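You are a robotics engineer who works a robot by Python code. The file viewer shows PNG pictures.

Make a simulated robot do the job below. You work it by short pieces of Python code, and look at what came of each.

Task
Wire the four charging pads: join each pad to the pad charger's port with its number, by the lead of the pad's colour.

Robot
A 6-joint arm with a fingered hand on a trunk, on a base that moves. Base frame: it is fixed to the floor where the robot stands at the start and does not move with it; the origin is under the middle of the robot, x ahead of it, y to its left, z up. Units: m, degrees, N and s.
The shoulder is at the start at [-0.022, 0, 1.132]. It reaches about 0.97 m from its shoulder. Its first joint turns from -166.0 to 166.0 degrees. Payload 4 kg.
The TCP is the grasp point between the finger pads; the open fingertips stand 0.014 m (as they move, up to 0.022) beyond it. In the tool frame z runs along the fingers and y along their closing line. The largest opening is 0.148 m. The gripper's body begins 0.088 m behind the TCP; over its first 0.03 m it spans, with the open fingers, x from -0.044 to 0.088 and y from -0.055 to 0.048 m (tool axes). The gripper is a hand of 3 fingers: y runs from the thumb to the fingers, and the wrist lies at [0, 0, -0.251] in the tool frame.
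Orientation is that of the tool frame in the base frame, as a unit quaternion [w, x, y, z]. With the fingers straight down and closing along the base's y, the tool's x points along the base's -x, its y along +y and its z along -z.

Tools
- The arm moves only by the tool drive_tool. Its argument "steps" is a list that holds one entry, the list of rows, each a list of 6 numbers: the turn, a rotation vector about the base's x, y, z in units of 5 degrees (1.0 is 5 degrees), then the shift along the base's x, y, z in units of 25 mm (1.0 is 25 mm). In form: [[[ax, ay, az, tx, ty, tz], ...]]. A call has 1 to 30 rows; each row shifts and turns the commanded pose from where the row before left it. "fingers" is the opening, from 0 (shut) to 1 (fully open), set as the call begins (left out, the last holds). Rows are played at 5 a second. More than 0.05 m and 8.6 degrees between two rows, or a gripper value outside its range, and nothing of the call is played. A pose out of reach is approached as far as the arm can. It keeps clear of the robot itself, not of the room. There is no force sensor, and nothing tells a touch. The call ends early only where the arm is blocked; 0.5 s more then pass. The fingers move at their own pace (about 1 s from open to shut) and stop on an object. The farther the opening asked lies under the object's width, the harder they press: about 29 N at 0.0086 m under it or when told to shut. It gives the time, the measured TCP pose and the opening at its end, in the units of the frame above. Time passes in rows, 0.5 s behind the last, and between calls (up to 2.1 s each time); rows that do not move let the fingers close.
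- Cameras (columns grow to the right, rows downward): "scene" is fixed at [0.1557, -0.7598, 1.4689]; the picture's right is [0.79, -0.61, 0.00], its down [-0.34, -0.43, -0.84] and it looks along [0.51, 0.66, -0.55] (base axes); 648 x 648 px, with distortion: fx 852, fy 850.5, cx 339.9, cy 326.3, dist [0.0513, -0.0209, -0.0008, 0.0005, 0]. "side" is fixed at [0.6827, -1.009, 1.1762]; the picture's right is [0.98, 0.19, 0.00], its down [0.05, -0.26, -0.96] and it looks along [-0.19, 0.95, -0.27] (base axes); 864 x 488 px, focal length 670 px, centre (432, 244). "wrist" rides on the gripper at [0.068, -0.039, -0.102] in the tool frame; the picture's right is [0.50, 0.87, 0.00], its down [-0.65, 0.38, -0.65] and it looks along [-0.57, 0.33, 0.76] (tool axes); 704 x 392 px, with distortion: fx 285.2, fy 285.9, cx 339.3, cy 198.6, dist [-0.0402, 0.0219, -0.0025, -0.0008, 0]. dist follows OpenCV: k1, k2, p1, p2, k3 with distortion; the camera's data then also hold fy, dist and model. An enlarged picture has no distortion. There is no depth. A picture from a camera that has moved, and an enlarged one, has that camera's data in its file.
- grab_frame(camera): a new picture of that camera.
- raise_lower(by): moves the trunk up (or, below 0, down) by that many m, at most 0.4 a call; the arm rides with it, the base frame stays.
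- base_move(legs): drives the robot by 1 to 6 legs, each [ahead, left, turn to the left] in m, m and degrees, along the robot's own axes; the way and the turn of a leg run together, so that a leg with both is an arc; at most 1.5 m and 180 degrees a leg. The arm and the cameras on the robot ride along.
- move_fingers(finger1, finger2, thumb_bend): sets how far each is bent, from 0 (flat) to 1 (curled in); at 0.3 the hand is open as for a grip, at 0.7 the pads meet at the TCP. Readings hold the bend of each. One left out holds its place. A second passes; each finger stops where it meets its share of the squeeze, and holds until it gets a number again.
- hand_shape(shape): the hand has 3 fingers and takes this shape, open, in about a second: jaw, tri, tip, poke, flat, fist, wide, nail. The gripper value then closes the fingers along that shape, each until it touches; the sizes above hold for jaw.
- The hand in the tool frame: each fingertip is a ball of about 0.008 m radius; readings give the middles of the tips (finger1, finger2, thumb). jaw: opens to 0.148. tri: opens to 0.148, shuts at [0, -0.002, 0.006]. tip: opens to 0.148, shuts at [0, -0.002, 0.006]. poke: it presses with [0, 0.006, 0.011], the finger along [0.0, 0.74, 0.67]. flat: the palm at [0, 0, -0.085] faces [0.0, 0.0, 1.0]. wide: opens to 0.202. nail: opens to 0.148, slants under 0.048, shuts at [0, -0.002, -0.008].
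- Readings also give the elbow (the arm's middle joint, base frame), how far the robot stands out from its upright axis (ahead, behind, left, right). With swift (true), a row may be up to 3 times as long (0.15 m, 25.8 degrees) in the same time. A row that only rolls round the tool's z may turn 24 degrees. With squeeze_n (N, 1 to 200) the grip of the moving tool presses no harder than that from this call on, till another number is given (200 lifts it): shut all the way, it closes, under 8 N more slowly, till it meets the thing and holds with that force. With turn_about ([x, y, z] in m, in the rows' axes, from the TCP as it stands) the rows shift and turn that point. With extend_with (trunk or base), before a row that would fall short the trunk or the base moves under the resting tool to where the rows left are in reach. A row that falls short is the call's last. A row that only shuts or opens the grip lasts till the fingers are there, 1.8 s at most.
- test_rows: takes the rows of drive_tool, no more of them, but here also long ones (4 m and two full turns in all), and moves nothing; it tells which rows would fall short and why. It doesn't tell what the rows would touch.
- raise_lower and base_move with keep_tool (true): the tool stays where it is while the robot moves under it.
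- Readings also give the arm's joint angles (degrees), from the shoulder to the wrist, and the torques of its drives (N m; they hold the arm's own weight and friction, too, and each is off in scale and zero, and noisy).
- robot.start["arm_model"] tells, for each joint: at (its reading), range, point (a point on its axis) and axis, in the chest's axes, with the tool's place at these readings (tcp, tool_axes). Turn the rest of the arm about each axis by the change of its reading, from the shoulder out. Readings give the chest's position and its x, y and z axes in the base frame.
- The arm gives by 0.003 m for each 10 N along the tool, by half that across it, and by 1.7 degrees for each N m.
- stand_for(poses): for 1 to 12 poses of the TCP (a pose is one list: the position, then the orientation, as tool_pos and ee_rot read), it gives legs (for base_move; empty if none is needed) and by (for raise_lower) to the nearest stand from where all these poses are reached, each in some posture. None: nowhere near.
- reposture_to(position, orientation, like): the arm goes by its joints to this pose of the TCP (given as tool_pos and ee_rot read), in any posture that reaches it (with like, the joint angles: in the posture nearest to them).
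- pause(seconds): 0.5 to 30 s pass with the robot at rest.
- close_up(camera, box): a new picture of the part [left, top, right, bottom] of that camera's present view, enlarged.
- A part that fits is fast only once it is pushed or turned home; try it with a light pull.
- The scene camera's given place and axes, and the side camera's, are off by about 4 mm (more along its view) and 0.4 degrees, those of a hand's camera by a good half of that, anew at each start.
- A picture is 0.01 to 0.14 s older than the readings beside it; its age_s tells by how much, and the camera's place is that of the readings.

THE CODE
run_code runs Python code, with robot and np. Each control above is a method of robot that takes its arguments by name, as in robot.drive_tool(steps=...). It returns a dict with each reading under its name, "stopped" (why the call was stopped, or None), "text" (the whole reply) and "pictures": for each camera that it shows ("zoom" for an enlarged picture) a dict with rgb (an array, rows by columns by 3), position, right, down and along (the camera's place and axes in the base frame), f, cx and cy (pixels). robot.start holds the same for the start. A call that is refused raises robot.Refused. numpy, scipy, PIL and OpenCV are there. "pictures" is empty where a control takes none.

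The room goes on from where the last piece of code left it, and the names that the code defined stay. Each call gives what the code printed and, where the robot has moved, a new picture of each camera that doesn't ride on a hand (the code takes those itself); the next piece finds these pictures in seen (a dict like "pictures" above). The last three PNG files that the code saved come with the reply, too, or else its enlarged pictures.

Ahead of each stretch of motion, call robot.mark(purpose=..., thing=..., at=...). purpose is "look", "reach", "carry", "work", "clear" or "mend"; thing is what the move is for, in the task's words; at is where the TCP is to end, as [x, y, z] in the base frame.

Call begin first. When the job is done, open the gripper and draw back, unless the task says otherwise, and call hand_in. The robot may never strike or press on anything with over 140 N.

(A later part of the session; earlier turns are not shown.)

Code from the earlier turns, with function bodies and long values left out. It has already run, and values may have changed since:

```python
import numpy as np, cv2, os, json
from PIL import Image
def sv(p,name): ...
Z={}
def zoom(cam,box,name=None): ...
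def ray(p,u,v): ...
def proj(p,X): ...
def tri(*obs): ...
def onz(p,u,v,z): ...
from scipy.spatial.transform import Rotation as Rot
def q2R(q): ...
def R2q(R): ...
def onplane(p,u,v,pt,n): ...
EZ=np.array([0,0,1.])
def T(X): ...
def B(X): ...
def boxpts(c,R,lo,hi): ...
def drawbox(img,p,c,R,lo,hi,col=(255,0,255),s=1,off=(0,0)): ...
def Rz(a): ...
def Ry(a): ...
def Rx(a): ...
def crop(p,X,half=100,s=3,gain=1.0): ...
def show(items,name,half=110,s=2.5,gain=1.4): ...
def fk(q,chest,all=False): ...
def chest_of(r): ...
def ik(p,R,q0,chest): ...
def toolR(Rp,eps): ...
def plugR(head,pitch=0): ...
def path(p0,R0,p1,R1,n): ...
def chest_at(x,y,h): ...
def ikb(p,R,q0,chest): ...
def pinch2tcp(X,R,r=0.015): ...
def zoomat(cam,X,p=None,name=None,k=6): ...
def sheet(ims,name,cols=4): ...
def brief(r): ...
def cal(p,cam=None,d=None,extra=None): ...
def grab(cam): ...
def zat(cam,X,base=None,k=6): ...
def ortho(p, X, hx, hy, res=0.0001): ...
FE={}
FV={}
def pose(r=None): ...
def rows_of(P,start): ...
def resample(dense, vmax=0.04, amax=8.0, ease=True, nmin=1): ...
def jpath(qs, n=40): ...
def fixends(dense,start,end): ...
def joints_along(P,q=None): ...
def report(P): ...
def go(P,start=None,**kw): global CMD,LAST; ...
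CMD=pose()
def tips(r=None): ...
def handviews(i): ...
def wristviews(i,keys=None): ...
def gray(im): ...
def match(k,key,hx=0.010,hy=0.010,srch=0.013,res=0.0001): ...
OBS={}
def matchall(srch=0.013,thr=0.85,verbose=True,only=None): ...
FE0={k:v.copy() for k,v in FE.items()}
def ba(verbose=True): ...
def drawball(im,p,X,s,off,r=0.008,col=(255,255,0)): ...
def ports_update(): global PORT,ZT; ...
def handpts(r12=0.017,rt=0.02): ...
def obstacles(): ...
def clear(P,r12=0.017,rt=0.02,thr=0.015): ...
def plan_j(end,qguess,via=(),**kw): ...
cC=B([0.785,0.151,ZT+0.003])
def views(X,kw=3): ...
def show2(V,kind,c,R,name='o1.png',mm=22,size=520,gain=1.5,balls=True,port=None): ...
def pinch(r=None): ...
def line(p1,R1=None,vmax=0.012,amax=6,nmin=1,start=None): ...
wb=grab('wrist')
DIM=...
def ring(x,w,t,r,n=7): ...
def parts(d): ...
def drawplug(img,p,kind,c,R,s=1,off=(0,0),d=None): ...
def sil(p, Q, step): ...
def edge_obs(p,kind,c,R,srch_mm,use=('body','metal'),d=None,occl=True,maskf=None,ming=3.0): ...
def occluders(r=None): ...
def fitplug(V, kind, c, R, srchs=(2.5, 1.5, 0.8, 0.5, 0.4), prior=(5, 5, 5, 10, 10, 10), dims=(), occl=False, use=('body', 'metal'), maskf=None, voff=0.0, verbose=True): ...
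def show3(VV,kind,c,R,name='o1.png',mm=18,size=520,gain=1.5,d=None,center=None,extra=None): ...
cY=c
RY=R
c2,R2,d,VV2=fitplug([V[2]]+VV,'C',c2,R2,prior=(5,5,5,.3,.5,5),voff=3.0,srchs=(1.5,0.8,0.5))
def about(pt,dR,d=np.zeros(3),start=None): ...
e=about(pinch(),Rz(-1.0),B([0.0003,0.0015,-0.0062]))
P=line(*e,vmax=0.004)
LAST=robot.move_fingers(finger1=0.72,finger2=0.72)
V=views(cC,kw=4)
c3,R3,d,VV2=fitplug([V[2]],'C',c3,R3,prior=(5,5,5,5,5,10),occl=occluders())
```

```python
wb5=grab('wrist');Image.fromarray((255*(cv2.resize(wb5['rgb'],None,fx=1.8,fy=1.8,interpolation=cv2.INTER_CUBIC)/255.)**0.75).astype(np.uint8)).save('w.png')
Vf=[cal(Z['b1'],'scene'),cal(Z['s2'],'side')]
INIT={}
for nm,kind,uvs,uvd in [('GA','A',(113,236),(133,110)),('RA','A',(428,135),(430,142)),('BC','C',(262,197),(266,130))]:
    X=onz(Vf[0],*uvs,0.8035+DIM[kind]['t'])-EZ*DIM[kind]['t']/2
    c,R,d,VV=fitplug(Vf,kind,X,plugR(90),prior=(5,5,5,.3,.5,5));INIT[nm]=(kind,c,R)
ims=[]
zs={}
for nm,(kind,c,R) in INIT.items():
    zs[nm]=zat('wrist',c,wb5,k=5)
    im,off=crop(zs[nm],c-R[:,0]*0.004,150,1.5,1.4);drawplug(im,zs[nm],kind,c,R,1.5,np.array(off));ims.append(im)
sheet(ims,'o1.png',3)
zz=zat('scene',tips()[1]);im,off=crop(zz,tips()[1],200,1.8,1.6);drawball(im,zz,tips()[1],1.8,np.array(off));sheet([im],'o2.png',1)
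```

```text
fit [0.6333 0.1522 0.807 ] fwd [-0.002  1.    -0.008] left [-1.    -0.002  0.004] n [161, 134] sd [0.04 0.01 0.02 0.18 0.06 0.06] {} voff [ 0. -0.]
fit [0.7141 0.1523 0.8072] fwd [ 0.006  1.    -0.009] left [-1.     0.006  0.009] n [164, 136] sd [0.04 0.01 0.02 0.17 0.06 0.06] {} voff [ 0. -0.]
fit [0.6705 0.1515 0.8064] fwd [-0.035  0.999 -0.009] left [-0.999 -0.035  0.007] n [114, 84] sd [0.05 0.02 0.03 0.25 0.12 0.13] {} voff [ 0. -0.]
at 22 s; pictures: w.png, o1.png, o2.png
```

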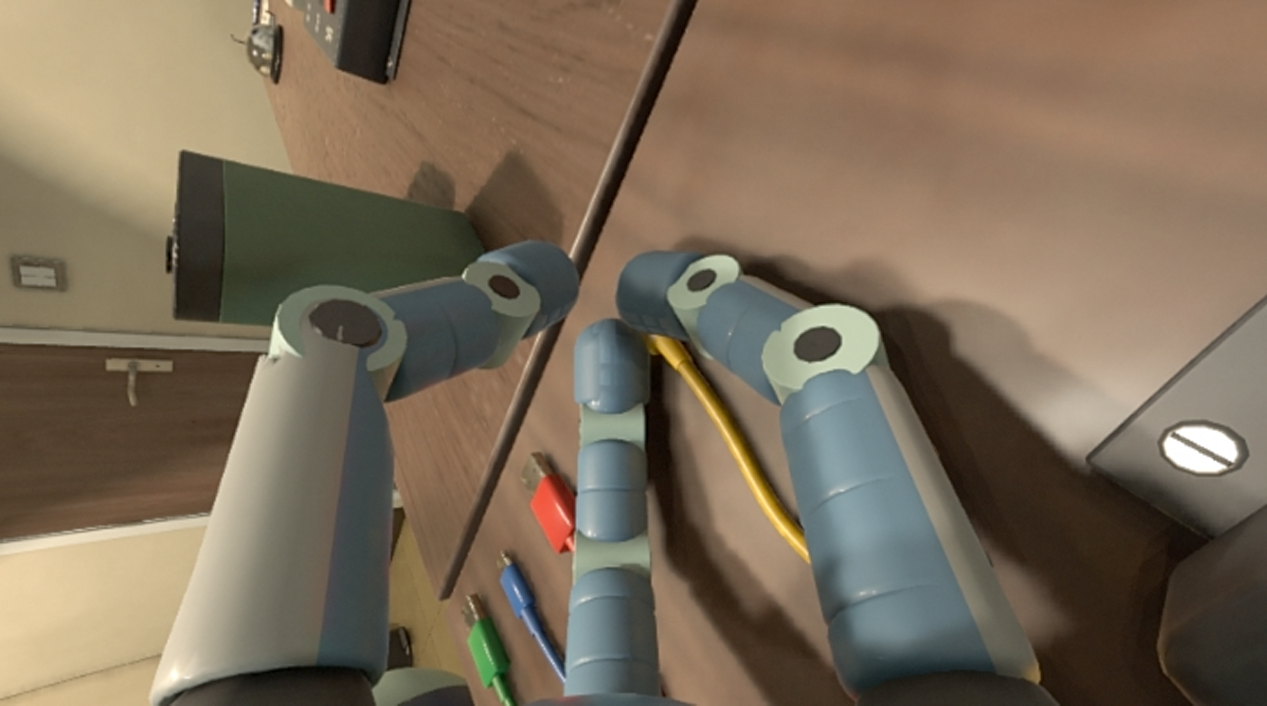

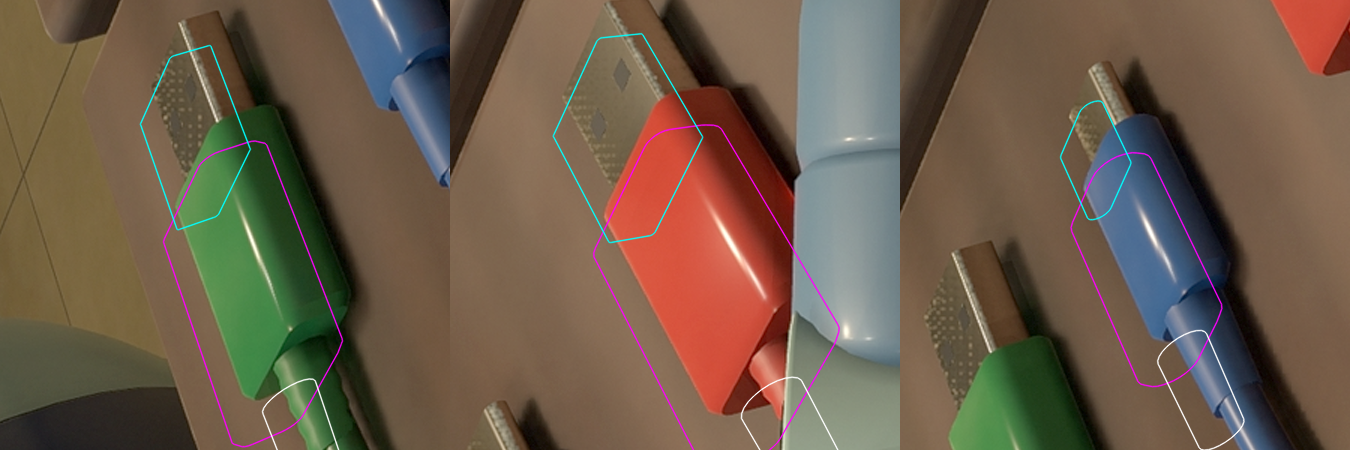

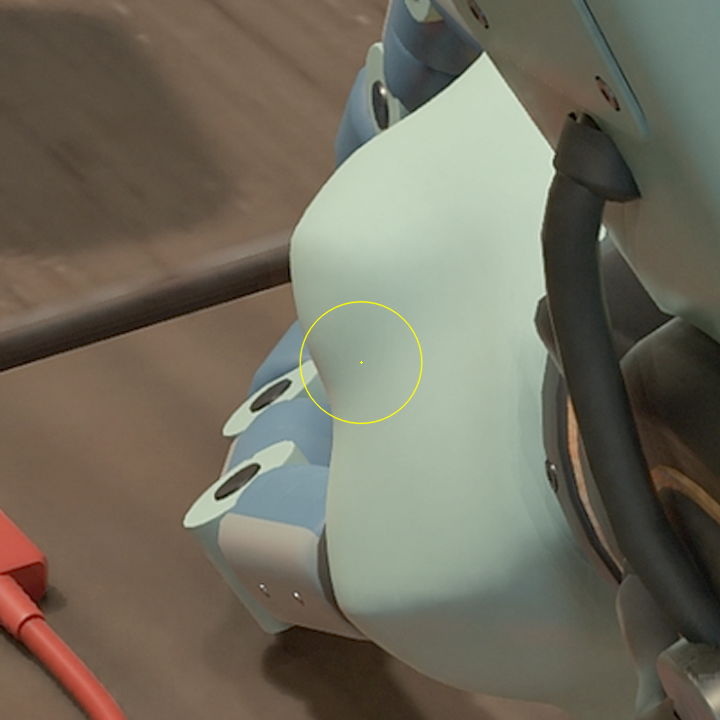

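```python
def addplug(nm,kind,c,R,views_,occl=False,shift=np.zeros(3)):
    k='h'+nm
    if k not in FE: FE[k]=c.copy();FE0[k]=c.copy()
    for cam,i,p in views_:
        cc,RR,d,VV=fitplug([p],kind,c+(shift if cam=='wrist' else 0),R,prior=(3,3,3,.3,.3,1),srchs=(2,1.2,0.8,0.5),occl=occl if cam=='wrist' else False)
        FV[k,cam,i]=p;OBS[k,cam,i]=proj(cal(p),cc)[0]
        if cam=='wrist': out=(VV,cc,RR)
    return out
ims=[]
for nm,(kind,c,R) in INIT.items():
    VV,cc,RR=addplug(nm,kind,c,R,[('scene',0,Vf[0]),('side',0,Vf[1]),('wrist',5,zs[nm])],occluders(),B([0.001,0.003,-0.0015]))
    im,off=crop(VV[0],cc-RR[:,0]*0.004,150,1.5,1.4);drawplug(im,VV[0],kind,cc,RR,1.5,np.array(off));ims.append(im)
sheet(ims,'o1.png',3)
VV,cc,RR=addplug('YC','C',cY,RY,[('scene',0,cal(Z['b2'],'scene')),('side',0,cal(Z['s2'],'side')),('wrist',4,wb)],False,B([0.0025,0.0027,-0.001])) if False else (0,0,0)
ba()
```

```text
fit [0.6354 0.157  0.8032] fwd [-0.006  1.    -0.003] left [-1.    -0.006  0.006] n [164] sd [1.34 0.57 0.99 0.24 0.14 0.12] {} voff []
fit [0.6331 0.1542 0.8064] fwd [-0.005  1.    -0.012] left [-1.    -0.005  0.002] n [134] sd [1.89 0.32 0.64 0.22 0.1  0.11] {} voff []
fit [0.6278 0.1587 0.8021] fwd [-0.008  1.    -0.012] left [-1.    -0.008 -0.003] n [65] sd [0.8  1.42 0.7  0.28 0.27 0.74] {} voff []
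fit [0.7168 0.1576 0.8031] fwd [ 0.005  1.    -0.004] left [-1.     0.005  0.012] n [164] sd [1.36 0.69 1.   0.23 0.15 0.13] {} voff []
fit [0.7138 0.1552 0.8062] fwd [ 0.002  1.    -0.011] left [-1.     0.002  0.006] n [136] sd [1.86 0.19 0.63 0.21 0.1  0.11] {} voff []
fit [0.7127 0.1576 0.8034] fwd [ 0.008  1.    -0.006] left [-1.     0.008  0.003] n [116] sd [0.53 0.57 0.46 0.28 0.23 0.34] {} voff []
fit [0.6726 0.156  0.8029] fwd [-0.034  0.999 -0.003] left [-0.999 -0.034  0.014] n [114] sd [1.74 0.89 1.31 0.27 0.21 0.21] {} voff []
fit [0.6695 0.1573 0.8044] fwd [-0.048  0.999 -0.012] left [-0.999 -0.048  0.004] n [84] sd [2.39 0.25 0.82 0.28 0.16 0.24] {} voff []
fit [0.6669 0.1574 0.8017] fwd [-0.032  0.999 -0.003] left [-0.999 -0.032  0.002] n [103] sd [0.43 0.63 0.39 0.28 0.25 0.45] {} voff []
scene [-0.16  0.56  0.18] [-1.9 -3.1 -1.7]
side [ 0.12  0.12 -0.15] [-3.   1.9 -2.8]
wrist [ 0.14  0.01 -0.17] [-1.2 -0.2  1.5]
view 1 [0.   0.03 0.06] [-0.1  0.1 -0.1]
view 2 [ 0.02 -0.02 -0.07] [ 0.1 -0.2  0.2]
view 5 [-0.01 -0.   -0.  ] [-0.   0.1 -0. ]
d1 [0.8233 0.0189 0.836 ] [  1.3 -13.6   7.1]
d2 [ 0.8233 -0.0208  0.836 ] [  1.2 -13.    7. ]
d3 [ 0.8233 -0.061   0.836 ] [  1.3 -12.1   6.6]
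d4 [ 0.8232 -0.1011  0.836 ] [  1.2 -11.4   6.4]
pCred [0.9436 0.1203 0.8242] [ -0.6 -18.3   8.8]
nCred [0.9752 0.12   0.8242] [ -1.1 -18.6   8.8]
pCgreen [0.9436 0.0124 0.8242] [ -0.2 -15.4   7.8]
nCgreen [0.9753 0.0121 0.8242] [ -0.6 -15.7   7.8]
pCyel [ 0.9429 -0.0949  0.8242] [ -0.9 -13.8   7.8]
nCyel [ 0.9745 -0.0953  0.8243] [ -1.3 -14.3   7.8]
pCblue [ 0.9429 -0.2028  0.8242] [ -0.9 -12.    7.2]
nCblue [ 0.9747 -0.2032  0.8242] [ -1.2 -12.5   7.3]
txt [ 0.857  -0.0413  0.836 ] [  1.  -12.9   6.8]
hY [ 0.7862 -0.2401  0.808 ] [ 1.5 -8.8  5.5]
hB [ 0.683 -0.239  0.808] [ 2.3 -7.5  4.8]
hGA [0.6344 0.1554 0.8051] [ 1.1  3.2 -1.9]
hRA [0.7157 0.1552 0.8054] [ 1.6  3.  -1.8]
hBC [0.6717 0.1545 0.8044] [ 1.2  3.  -1.9]
sd of first feature mm [0.7917 1.1735 1.534 ] cost 18.422531423951526
[(('nCgreen', 'wrist', 2), [-0.01, 0.36])]
at 22 s; pictures: o1.png
```

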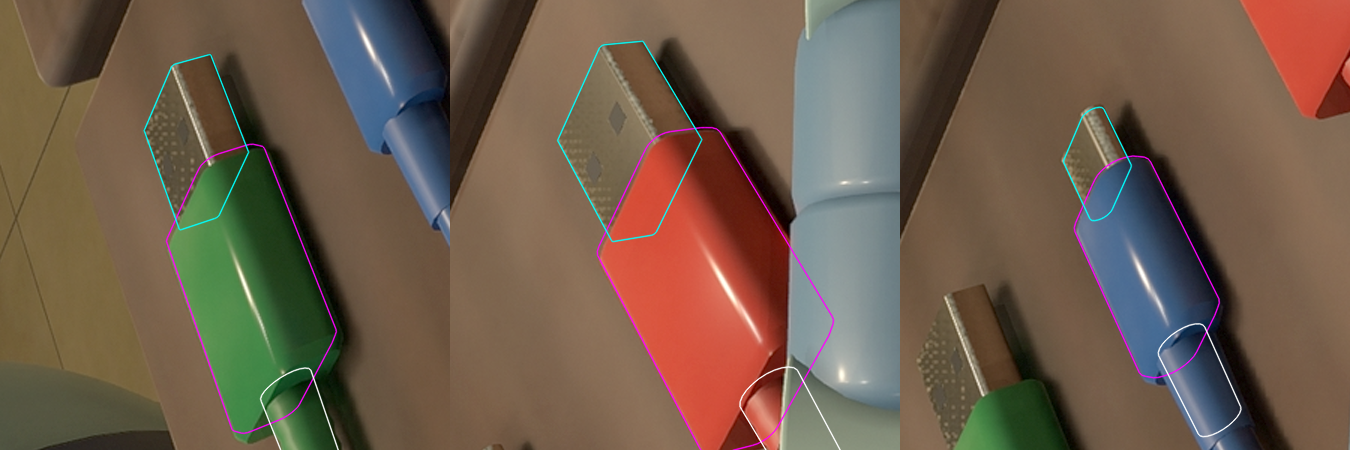

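```python
ZC,ZP=ports_update();ZT=0.8015
cY,RY,d,VV=fitplug([cal(Z['b2'],'scene'),cal(Z['s2'],'side')],'C',cY+B([0.001,0.003,-0.002]),RY,prior=(5,5,5,.3,.5,5))
wb5=grab('wrist');z5=zat('wrist',cY-RY[:,0]*0.012,wb5,k=4)
ims=[]
for dz in (None,0,0.002):
    im,off=crop(z5,cY-RY[:,0]*0.012,150,1.8,1.8)
    if dz is not None: drawplug(im,z5,'C',cY+EZ*dz,RY,1.8,np.array(off))
    ims.append(im)
sheet(ims,'o1.png',3)
z6=zat('side',cY-RY[:,0]*0.04);im,off=crop(z6,cY-RY[:,0]*0.04,120,2.5,1.5);im2,_=crop(cal(Z['s3'],'side'),cY-RY[:,0]*0.04,120,2.5,1.5);sheet([im,im2],'o2.png',2)
```

```text
fit [0.7868 0.1534 0.8044] fwd [ 0.013  0.999 -0.04 ] left [-1.     0.013  0.016] n [107, 79] sd [0.06 0.02 0.03 0.25 0.12 0.14] {} voff [-0.  0.]
at 22 s; pictures: o1.png, o2.png
```

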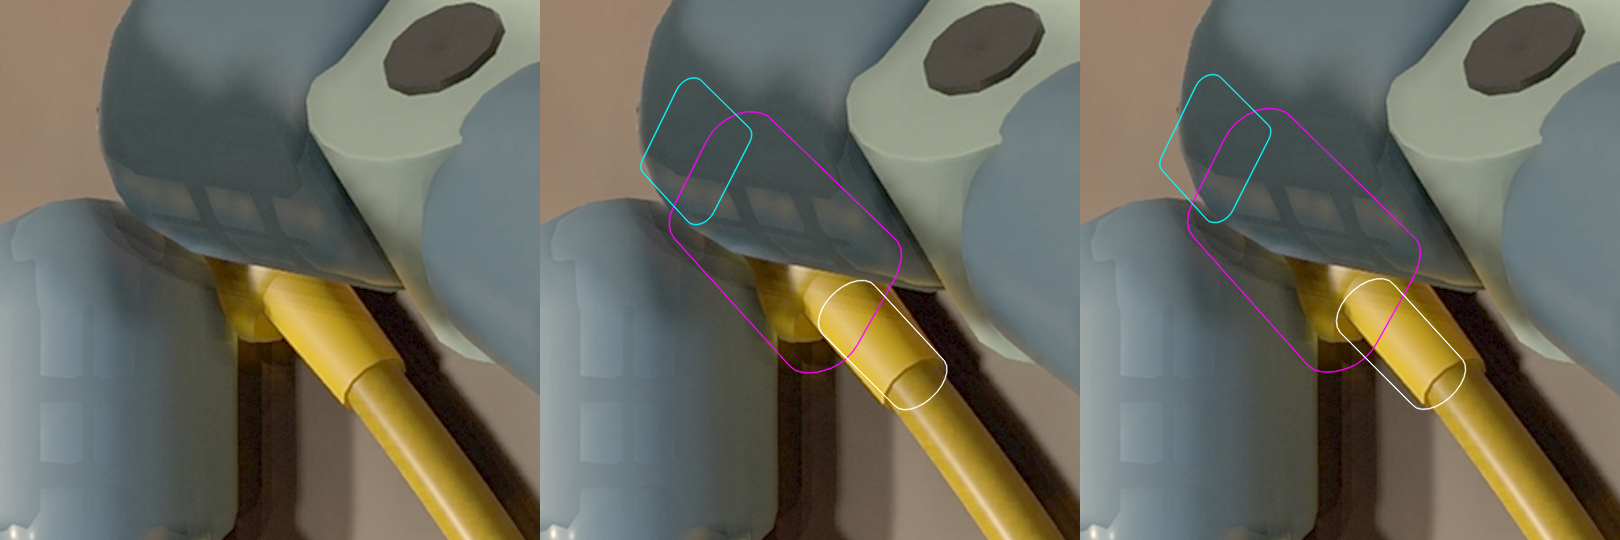

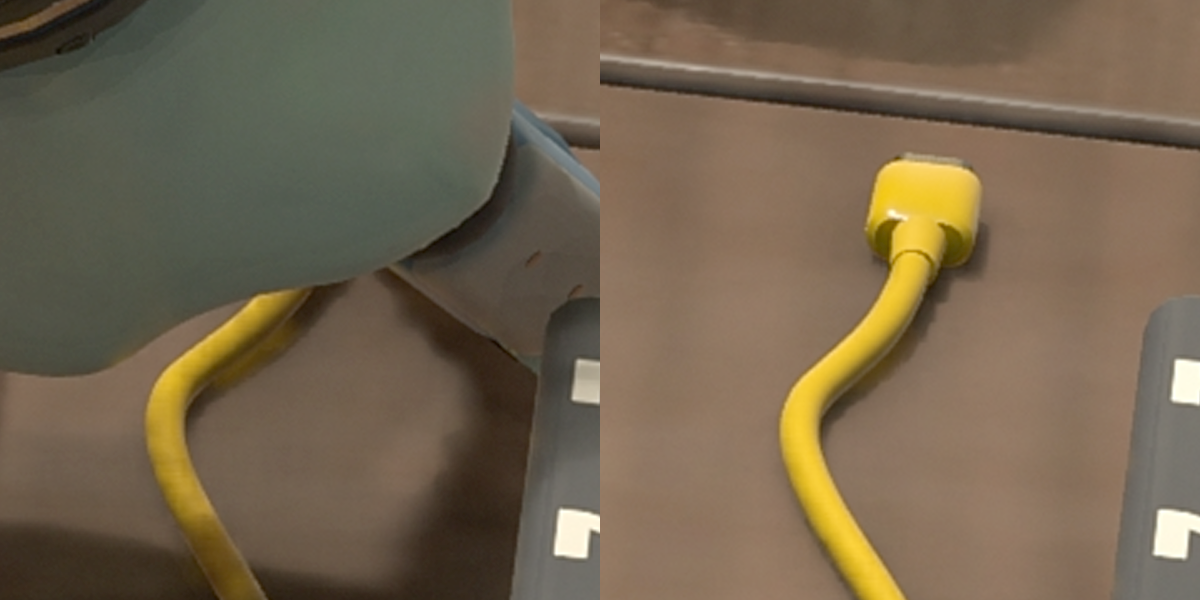

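```python
robot.mark(purpose='carry',thing='yellow lead, small plug',at=[float(x) for x in PORT['Cyel']+[0,0,0.02]])
go(line(CMD[0]+[0,0,0.015],vmax=0.006))
wb5=grab('wrist');X=pinch()-EZ*0.008
V=[zat('scene',X),zat('side',X),zat('wrist',X,wb5,k=3)]
show3(V,None,X,RY,mm=30,center=X);sv(wb5,'w.png')
```

```text
t 22.7 T [0.7863 0.1419 0.8332] err mm [-2.7 -1.5  0.6] deg [-0.09  0.02  0.07] w 0.0089 [0.68, 0.68, 0.64] [[0.0082, 0.003, 0.008], [-0.0072, 0.0038, 0.009], [-0.0006, -0.0192, 0.0058]] [36.3, 41.7, 0.0, 102.7, 68.4, 76.2, 25.5]
at 23 s; pictures: scene, side, o1.png, w.png
```

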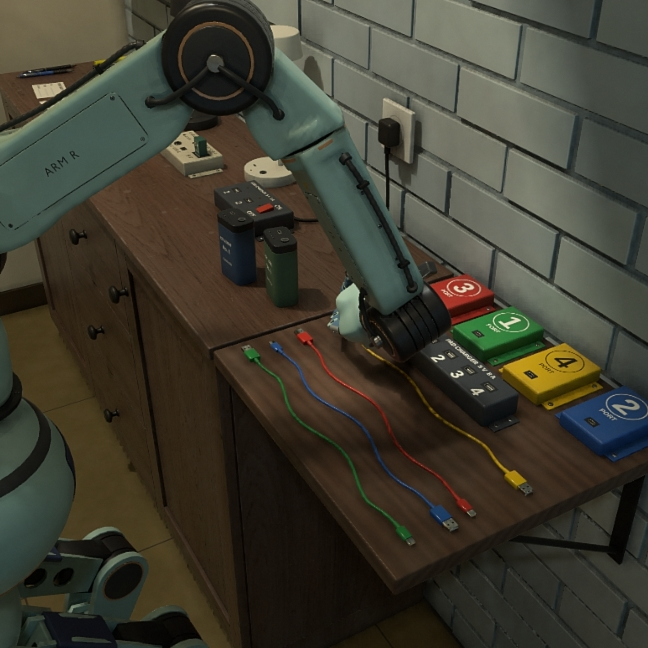

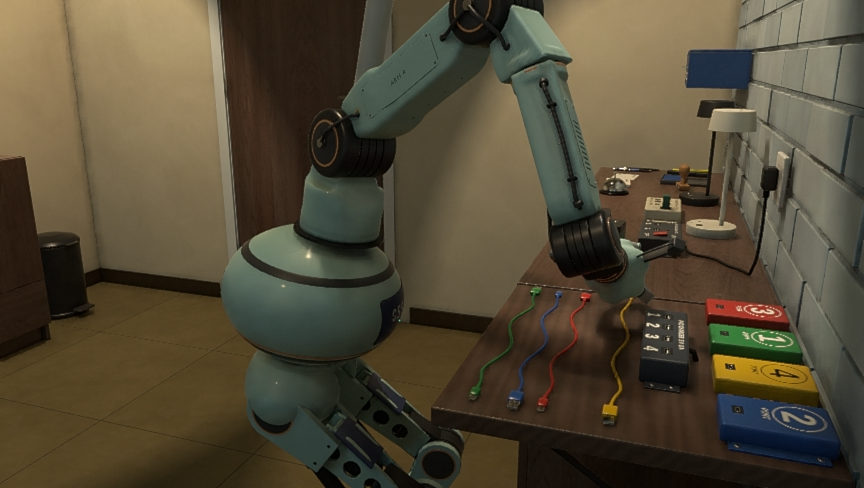

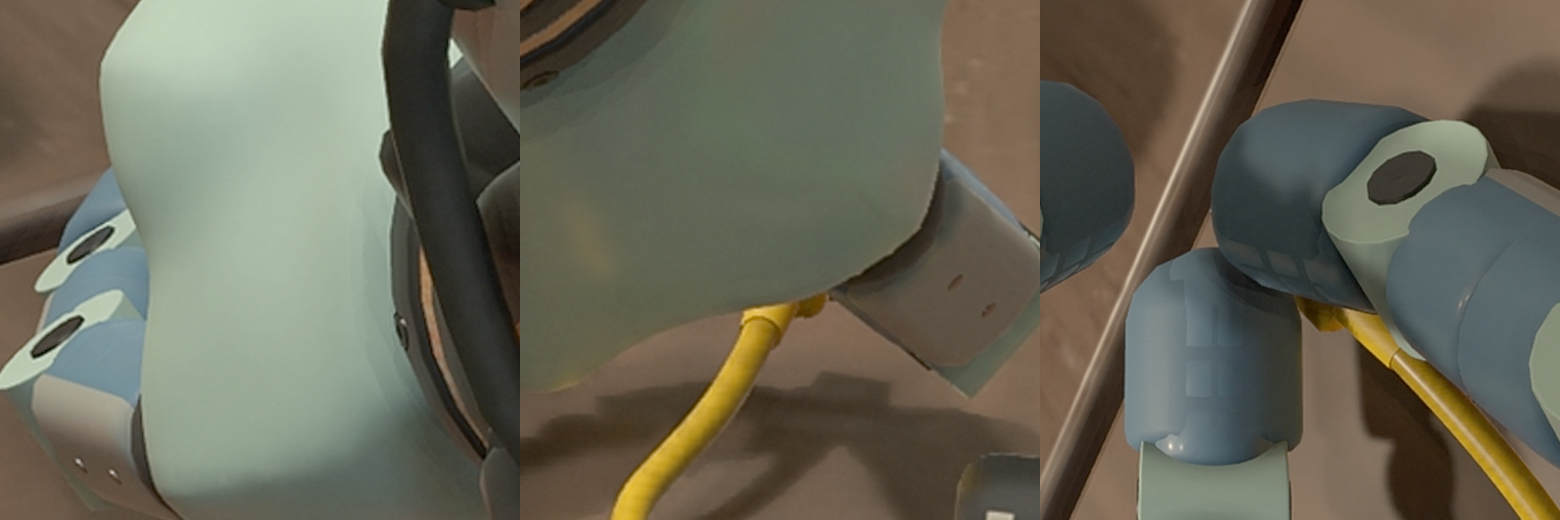

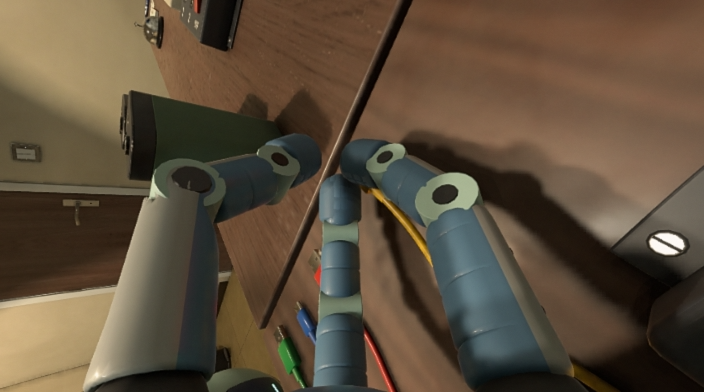

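```python
SH=[]
def show3(VV,kind,c,R,name='o1.png',mm=18,size=520,gain=1.5,d=None,center=None,extra=None,balls=False):
    ims=[];SH.clear()
    for p in VV:
        X=c-R[:,0]*0.004 if center is None else center
        half=mm*0.001*p['f']/((X-p['position'])@p['along']);s=size/(2*half)
        im,off=crop(p,X,half,s,gain);im=np.ascontiguousarray(cv2.copyMakeBorder(im,0,2,0,2,cv2.BORDER_CONSTANT)[:size,:size])
        if kind: drawplug(im,p,kind,c,R,s,np.array(off),d)
        if extra: extra(im,p,s,np.array(off))
        if balls:
            for t in tips(): drawball(im,p,t,s,np.array(off))
        ims.append(im);SH.append((p,s,np.array(off),size))
    sheet(ims,name,len(ims))
def px(u,v):
    p,s,off,size=SH[int(u//size)];uv=(np.array([u%size,v])+0.5)/s-0.5+off;return (p,uv[0],uv[1])
show3(V,None,X,RY,mm=30,center=X)
S1,e=tri(px(760,333),px(1400,358));p,R=pose();print('sr end',T(S1),e,'tool',(S1-p)@R)
S2,e=tri(px(783,302),px(1350,312));print('sr base',T(S2),e,'tool',(S2-p)@R)
print(T(tips()))
Xc=S2
V2=[zat('side',Xc),zat('wrist',Xc,wb5,k=5)]
Rg=plugR(80,-3);cg=S2+Rg[:,0]*0.017
show3(V2,None,cg,Rg,mm=16,center=Xc,size=640,name='o1.png',gain=1.9)
show3(V2,'C',cg,Rg,mm=22,center=Xc+Rg[:,0]*0.005,size=640,name='o2.png',balls=True,gain=1.9)
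```

```text
Traceback (most recent call last):
  File "code39", line 18, in <module>
    S1,e=tri(px(760,333),px(1400,358));p,R=pose();print('sr end',T(S1),e,'tool',(S1-p)@R)
             ~~^^^^^^^^^
  File "code39", line 16, in px
    p,s,off,size=SH[int(u//size)];uv=(np.array([u%size,v])+0.5)/s-0.5+off;return (p,uv[0],uv[1])
                           ^^^^
UnboundLocalError: cannot access local variable 'size' where it is not associated with a value
at 23 s; pictures: o1.png
```

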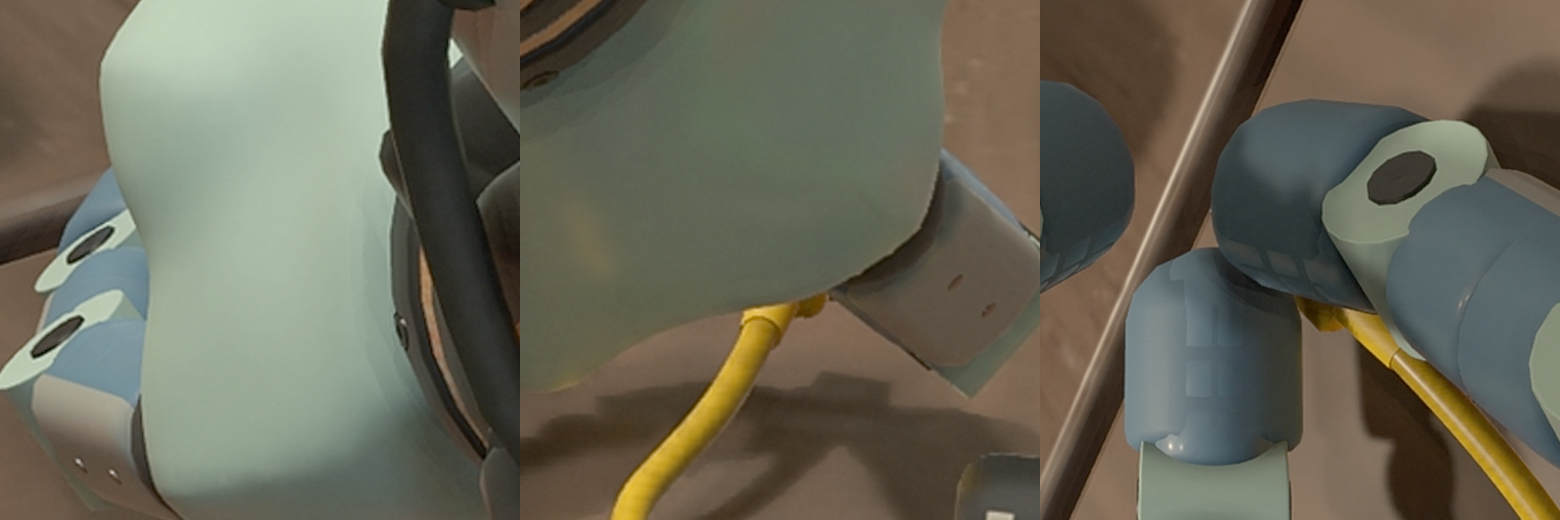

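```python
def px(u,v):
    size=SH[0][3];p,s,off,_=SH[int(u//size)];uv=(np.array([u%size,v])+0.5)/s-0.5+off;return (p,uv[0],uv[1])
S1,e=tri(px(760,333),px(1400,358));p,R=pose();print('sr end',T(S1),e,'tool',(S1-p)@R)
S2,e=tri(px(783,302),px(1350,312));print('sr base',T(S2),e,'tool',(S2-p)@R)
print(T(tips()))
Xc=S2
V2=[zat('side',Xc),zat('wrist',Xc,wb5,k=5)]
Rg=plugR(80,-3);cg=S2+Rg[:,0]*0.017
show3(V2,'C',cg,Rg,mm=22,center=Xc+Rg[:,0]*0.005,size=640,name='o2.png',balls=True,gain=1.9)
show3(V2,None,cg,Rg,mm=16,center=Xc,size=640,name='o1.png',gain=1.9)
```

```text
sr end [0.7868 0.1305 0.8153] [0.0003187017217650603, 0.0003187017217648609] tool [ 0.0032  0.0209 -0.0012]
sr base [0.7883 0.1378 0.8172] [0.0009402645338116958, 0.0009402645338118111] tool [0.0029 0.0158 0.0044]
[[0.7956 0.1454 0.8268]
 [0.7808 0.1496 0.8256]
 [0.7891 0.1558 0.8474]]
at 23 s; pictures: o2.png, o1.png
```

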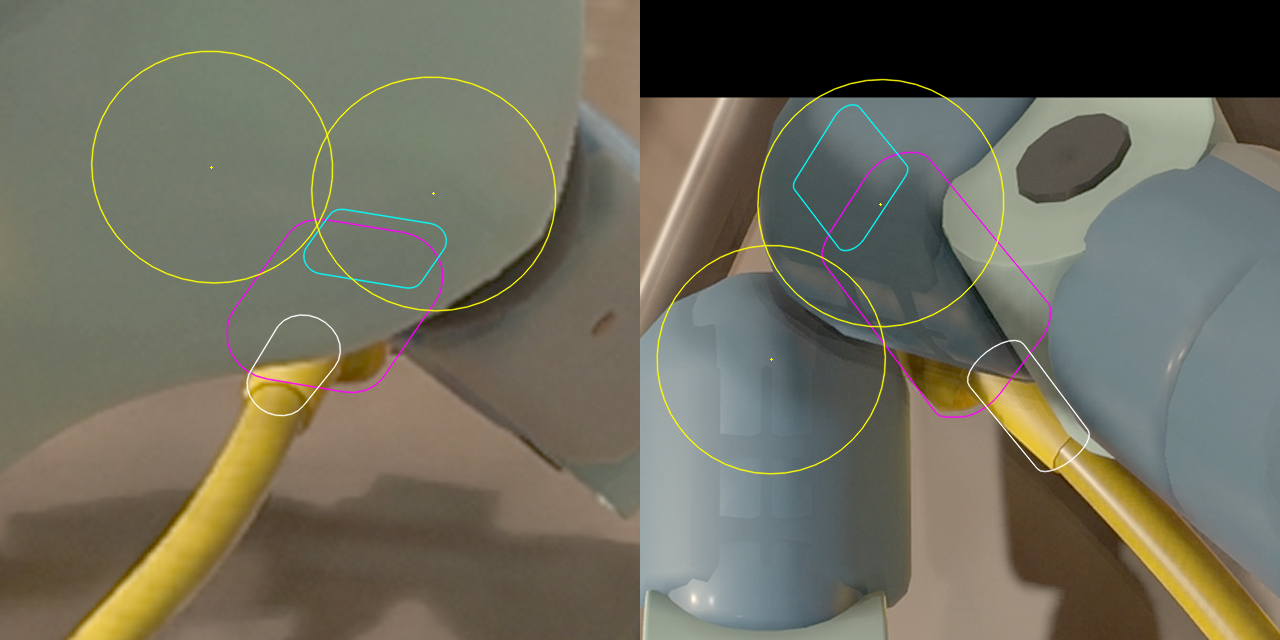

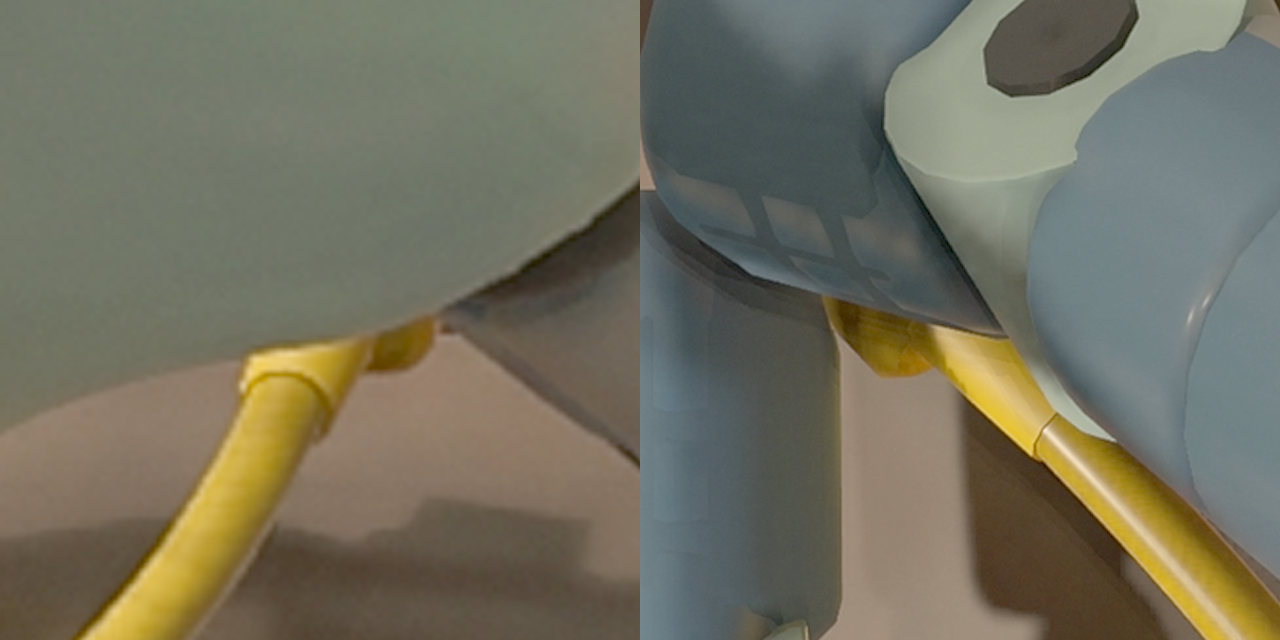

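```python
LAST=robot.pause(seconds=2);print(LAST['t'],LAST['fingertips'],LAST['bend'])
wb6=grab('wrist')
V3=[V[2],V2[1],zat('wrist',Xc,wb6,k=5)]
show3(V3,None,cg,Rg,mm=14,center=Xc,name='o1.png',gain=1.9)
V4=[V[1],V2[0],zat('side',Xc)]
show3(V4,None,cg,Rg,mm=20,center=Xc,name='o2.png',gain=1.9)
```

```text
24.7 [[0.0082, 0.003, 0.008], [-0.0072, 0.0038, 0.009], [-0.0006, -0.0192, 0.0058]] [0.68, 0.68, 0.64]
at 25 s; pictures: scene, side, o1.png, o2.png
```

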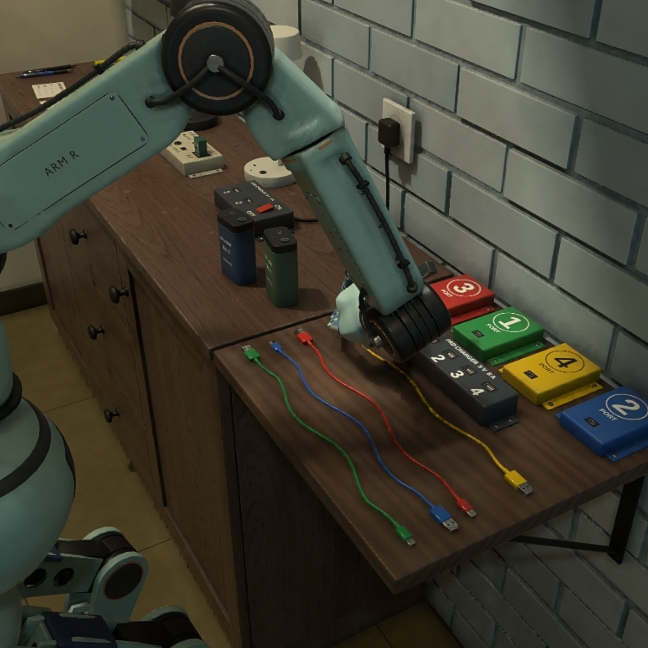

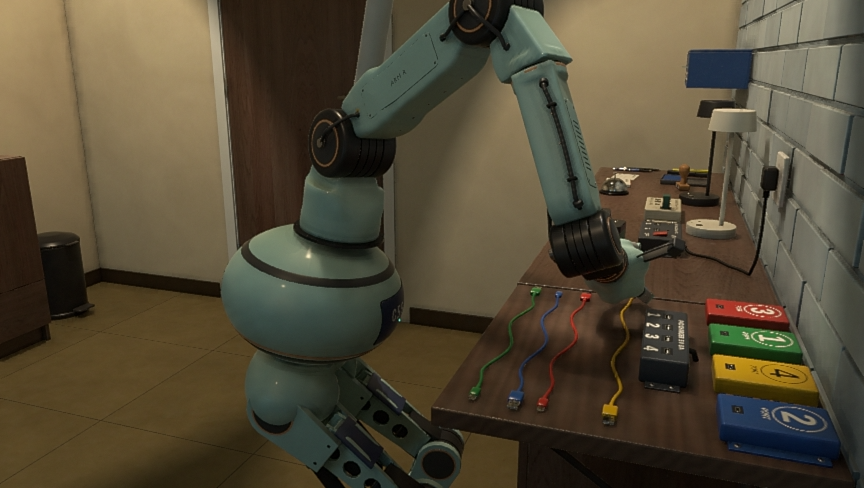

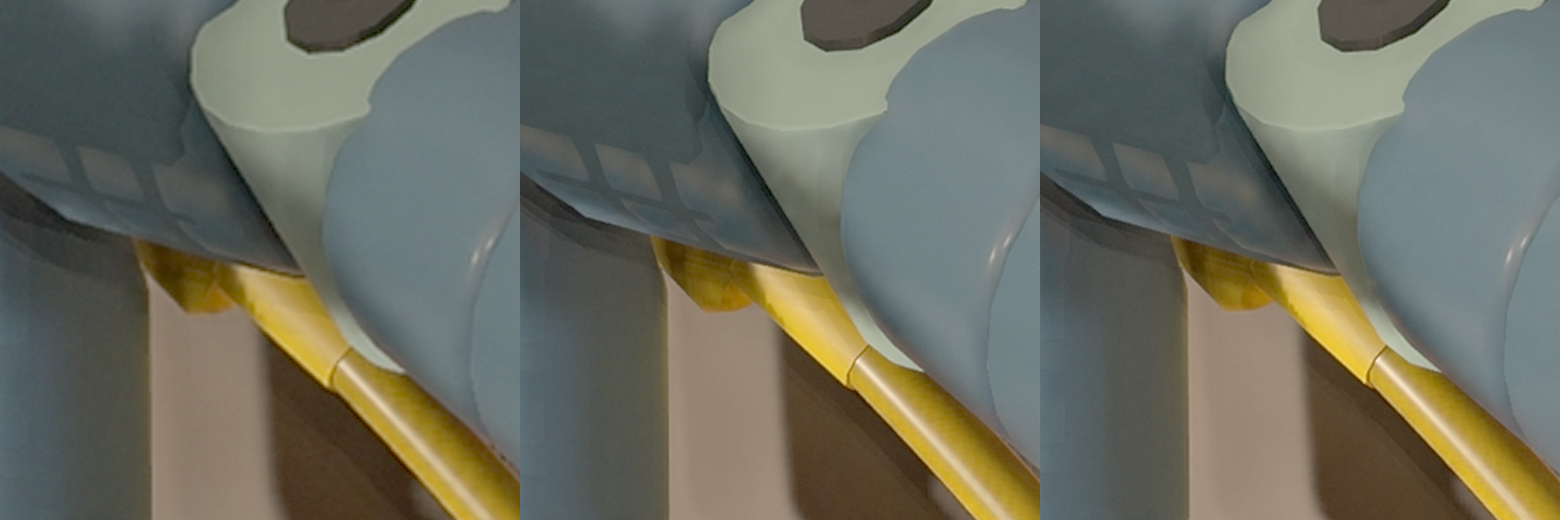

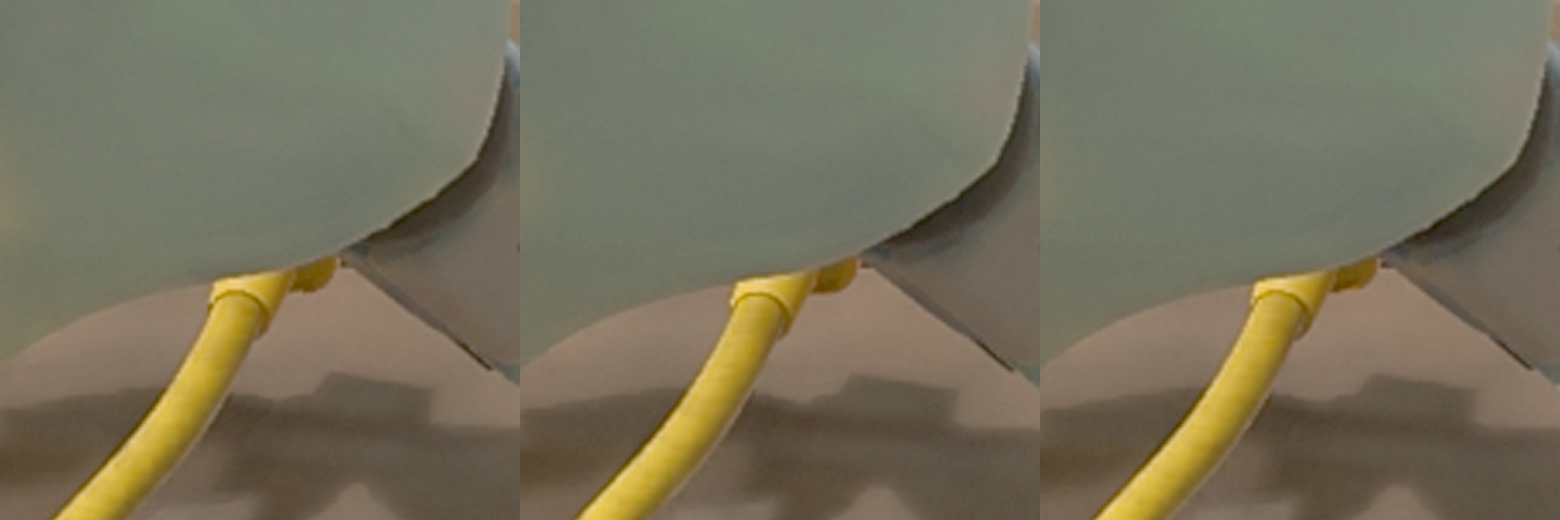

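```python
from scipy.interpolate import CubicSpline
def plan_c(way,Rend,tool_pt=np.zeros(3),rot=(0,1),Rvia=None,n=60,**kw):
    # way: places (base frame) of the tool-frame point tool_pt; the turn runs between the path's shares rot
    p0,R0_=CMD;W=np.array([p0+R0_@tool_pt]+list(way));d=np.r_[0,np.cumsum(np.linalg.norm(np.diff(W,axis=0),axis=1)**0.7)];cs=CubicSpline(d/d[-1],W,bc_type='natural')
    from scipy.spatial.transform import RotationSpline
    Rs=[R0_]+(Rvia or [])+[Rend];rs=RotationSpline(np.linspace(0,1,len(Rs)),Rot.from_matrix(np.array(Rs)))
    dense=[]
    for s in np.linspace(0,1,n):
        a=np.clip((s-rot[0])/(rot[1]-rot[0]),0,1);R=rs(a).as_matrix();dense.append((cs(s)-R@tool_pt,R))
    return resample(dense,**kw)
p,R=pose()
G_c=(cg-p)@R;G_R=R.T@Rg       # plug in the tool frame (rough)
def tool_for(c,Rp): 
    Rt=Rp@G_R.T;return c-Rt@G_c,Rt
Rt=plugR(180,90)@G_R.T
P=plan_c([B([0.79,0.11,0.845]),B([0.80,0.03,0.865]),B([0.83,-0.04,0.868])],Rt,G_c,rot=(0.08,1),vmax=0.02,amax=7)
report(P);clear(P,0.009,0.019,thr=0.02)
e=tool_for(PORT['Cyel']+EZ*0.0005,plugR(180,90));clear([e],0.009,0.019)
```

```text
[0.788 0.137 0.837] z [ 0.21  0.86 -0.47] wrist [ 0.735 -0.078  0.955] [ 37  42 102  68  77  26   0]
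[0.787 0.126 0.845] z [ 0.19  0.84 -0.5 ] wrist [ 0.738 -0.085  0.971] [ 38  40 101  65  77  25   0]
[0.786 0.119 0.85 ] z [ 0.17  0.82 -0.55] wrist [ 0.743 -0.086  0.989] [ 38  39 101  62  75  22   0]
[0.785 0.112 0.855] z [ 0.15  0.79 -0.6 ] wrist [ 0.747 -0.086  1.006] [ 37  37 100  59  74  19   0]
[0.784 0.104 0.86 ] z [ 0.13  0.75 -0.65] wrist [ 0.751 -0.085  1.023] [ 37  35 100  56  72  16   0]
[0.784 0.095 0.865] z [ 0.12  0.71 -0.69] wrist [ 0.753 -0.083  1.038] [37 34 99 53 71 12  0]
[0.784 0.086 0.868] z [ 0.12  0.67 -0.73] wrist [ 0.753 -0.081  1.053] [37 32 99 51 69  9  0]
[0.784 0.077 0.872] z [ 0.12  0.62 -0.77] wrist [ 0.753 -0.079  1.066] [ 37  30 100  49  67   5   0]
[0.784 0.067 0.875] z [ 0.13  0.57 -0.81] wrist [ 0.752 -0.076  1.078] [ 37  29 100  46  64   1   0]
[0.785 0.057 0.877] z [ 0.14  0.52 -0.84] wrist [ 0.749 -0.074  1.088] [ 37  28 100  45  62  -4   0]
[0.786 0.047 0.879] z [ 0.16  0.47 -0.87] wrist [ 0.746 -0.071  1.097] [ 37  26 101  43  59  -8   0]
[0.787 0.037 0.881] z [ 0.18  0.42 -0.89] wrist [ 0.741 -0.068  1.104] [ 37  25 102  42  56 -13   0]
[0.789 0.027 0.882] z [ 0.21  0.37 -0.91] wrist [ 0.736 -0.065  1.109] [ 37  24 103  41  52 -19   0]
[0.791 0.018 0.882] z [ 0.24  0.32 -0.92] wrist [ 0.731 -0.062  1.113] [ 37  23 105  41  49 -24   0]
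[0.794 0.008 0.883] z [ 0.28  0.27 -0.92] wrist [ 0.725 -0.059  1.114] [ 38  22 106  42  45 -31   0]
[ 0.797 -0.002  0.883] z [ 0.32  0.22 -0.92] wrist [ 0.718 -0.057  1.114] [ 38  21 107  43  41 -38   0]
[ 0.801 -0.011  0.883] z [ 0.36  0.18 -0.92] wrist [ 0.711 -0.056  1.112] [ 38  20 109  46  37 -46   0]
[ 0.805 -0.02   0.882] z [ 0.4   0.14 -0.9 ] wrist [ 0.703 -0.055  1.109] [ 38  20 110  50  33 -56   0]
[ 0.808 -0.03   0.881] z [ 0.45  0.1  -0.89] wrist [ 0.696 -0.055  1.104] [ 39  20 112  56  30 -68   0]
[ 0.813 -0.039  0.881] z [ 0.5   0.07 -0.86] wrist [ 0.688 -0.057  1.098] [ 39  20 113  64  28 -81   0]
[ 0.814 -0.043  0.88 ] z [ 0.52  0.06 -0.85] wrist [ 0.685 -0.058  1.095] [ 40  20 114  67  27 -88   0]
clear: {'charger/f1prox': (12.9, 0), 'charger/palm': (3.9, 0)}
clear: {'table/thtip': (12.7, 0), 'charger/thprox': (-2.3, 0), 'charger/thmid': (-11.1, 0), 'charger/thtip': (-5.1, 0), 'Cyel/f1tip': (2.7, 0), 'Cyel/f2tip': (1.6, 0), 'Cyel/thtip': (4.0, 0)}
at 25 s; pictures: none, as the robot has not moved
```

```python
go(P)
p,R=pose();cg=p+R@G_c;Rg=R@G_R
wb=wristviews(6);sv(wb,'w.png')
V=[zat('scene',cg),zat('side',cg),zat('wrist',cg,wb,k=4)]
show3(V,'C',cg,Rg,mm=25,balls=True)
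```

```text
t 29.7 T [ 0.8126 -0.0436  0.8807] err mm [-1.7 -0.9  0.3] deg [ 0.29  0.04 -0.14] w 0.0085 [0.69, 0.69, 0.64] [[0.0076, 0.002, 0.0088], [-0.0074, 0.003, 0.0084], [-0.0006, -0.0192, 0.0058]] [39.9, 19.8, 0.0, 114.0, 67.7, 27.1, -87.8]
at 30 s; pictures: scene, side, w.png, o1.png
```

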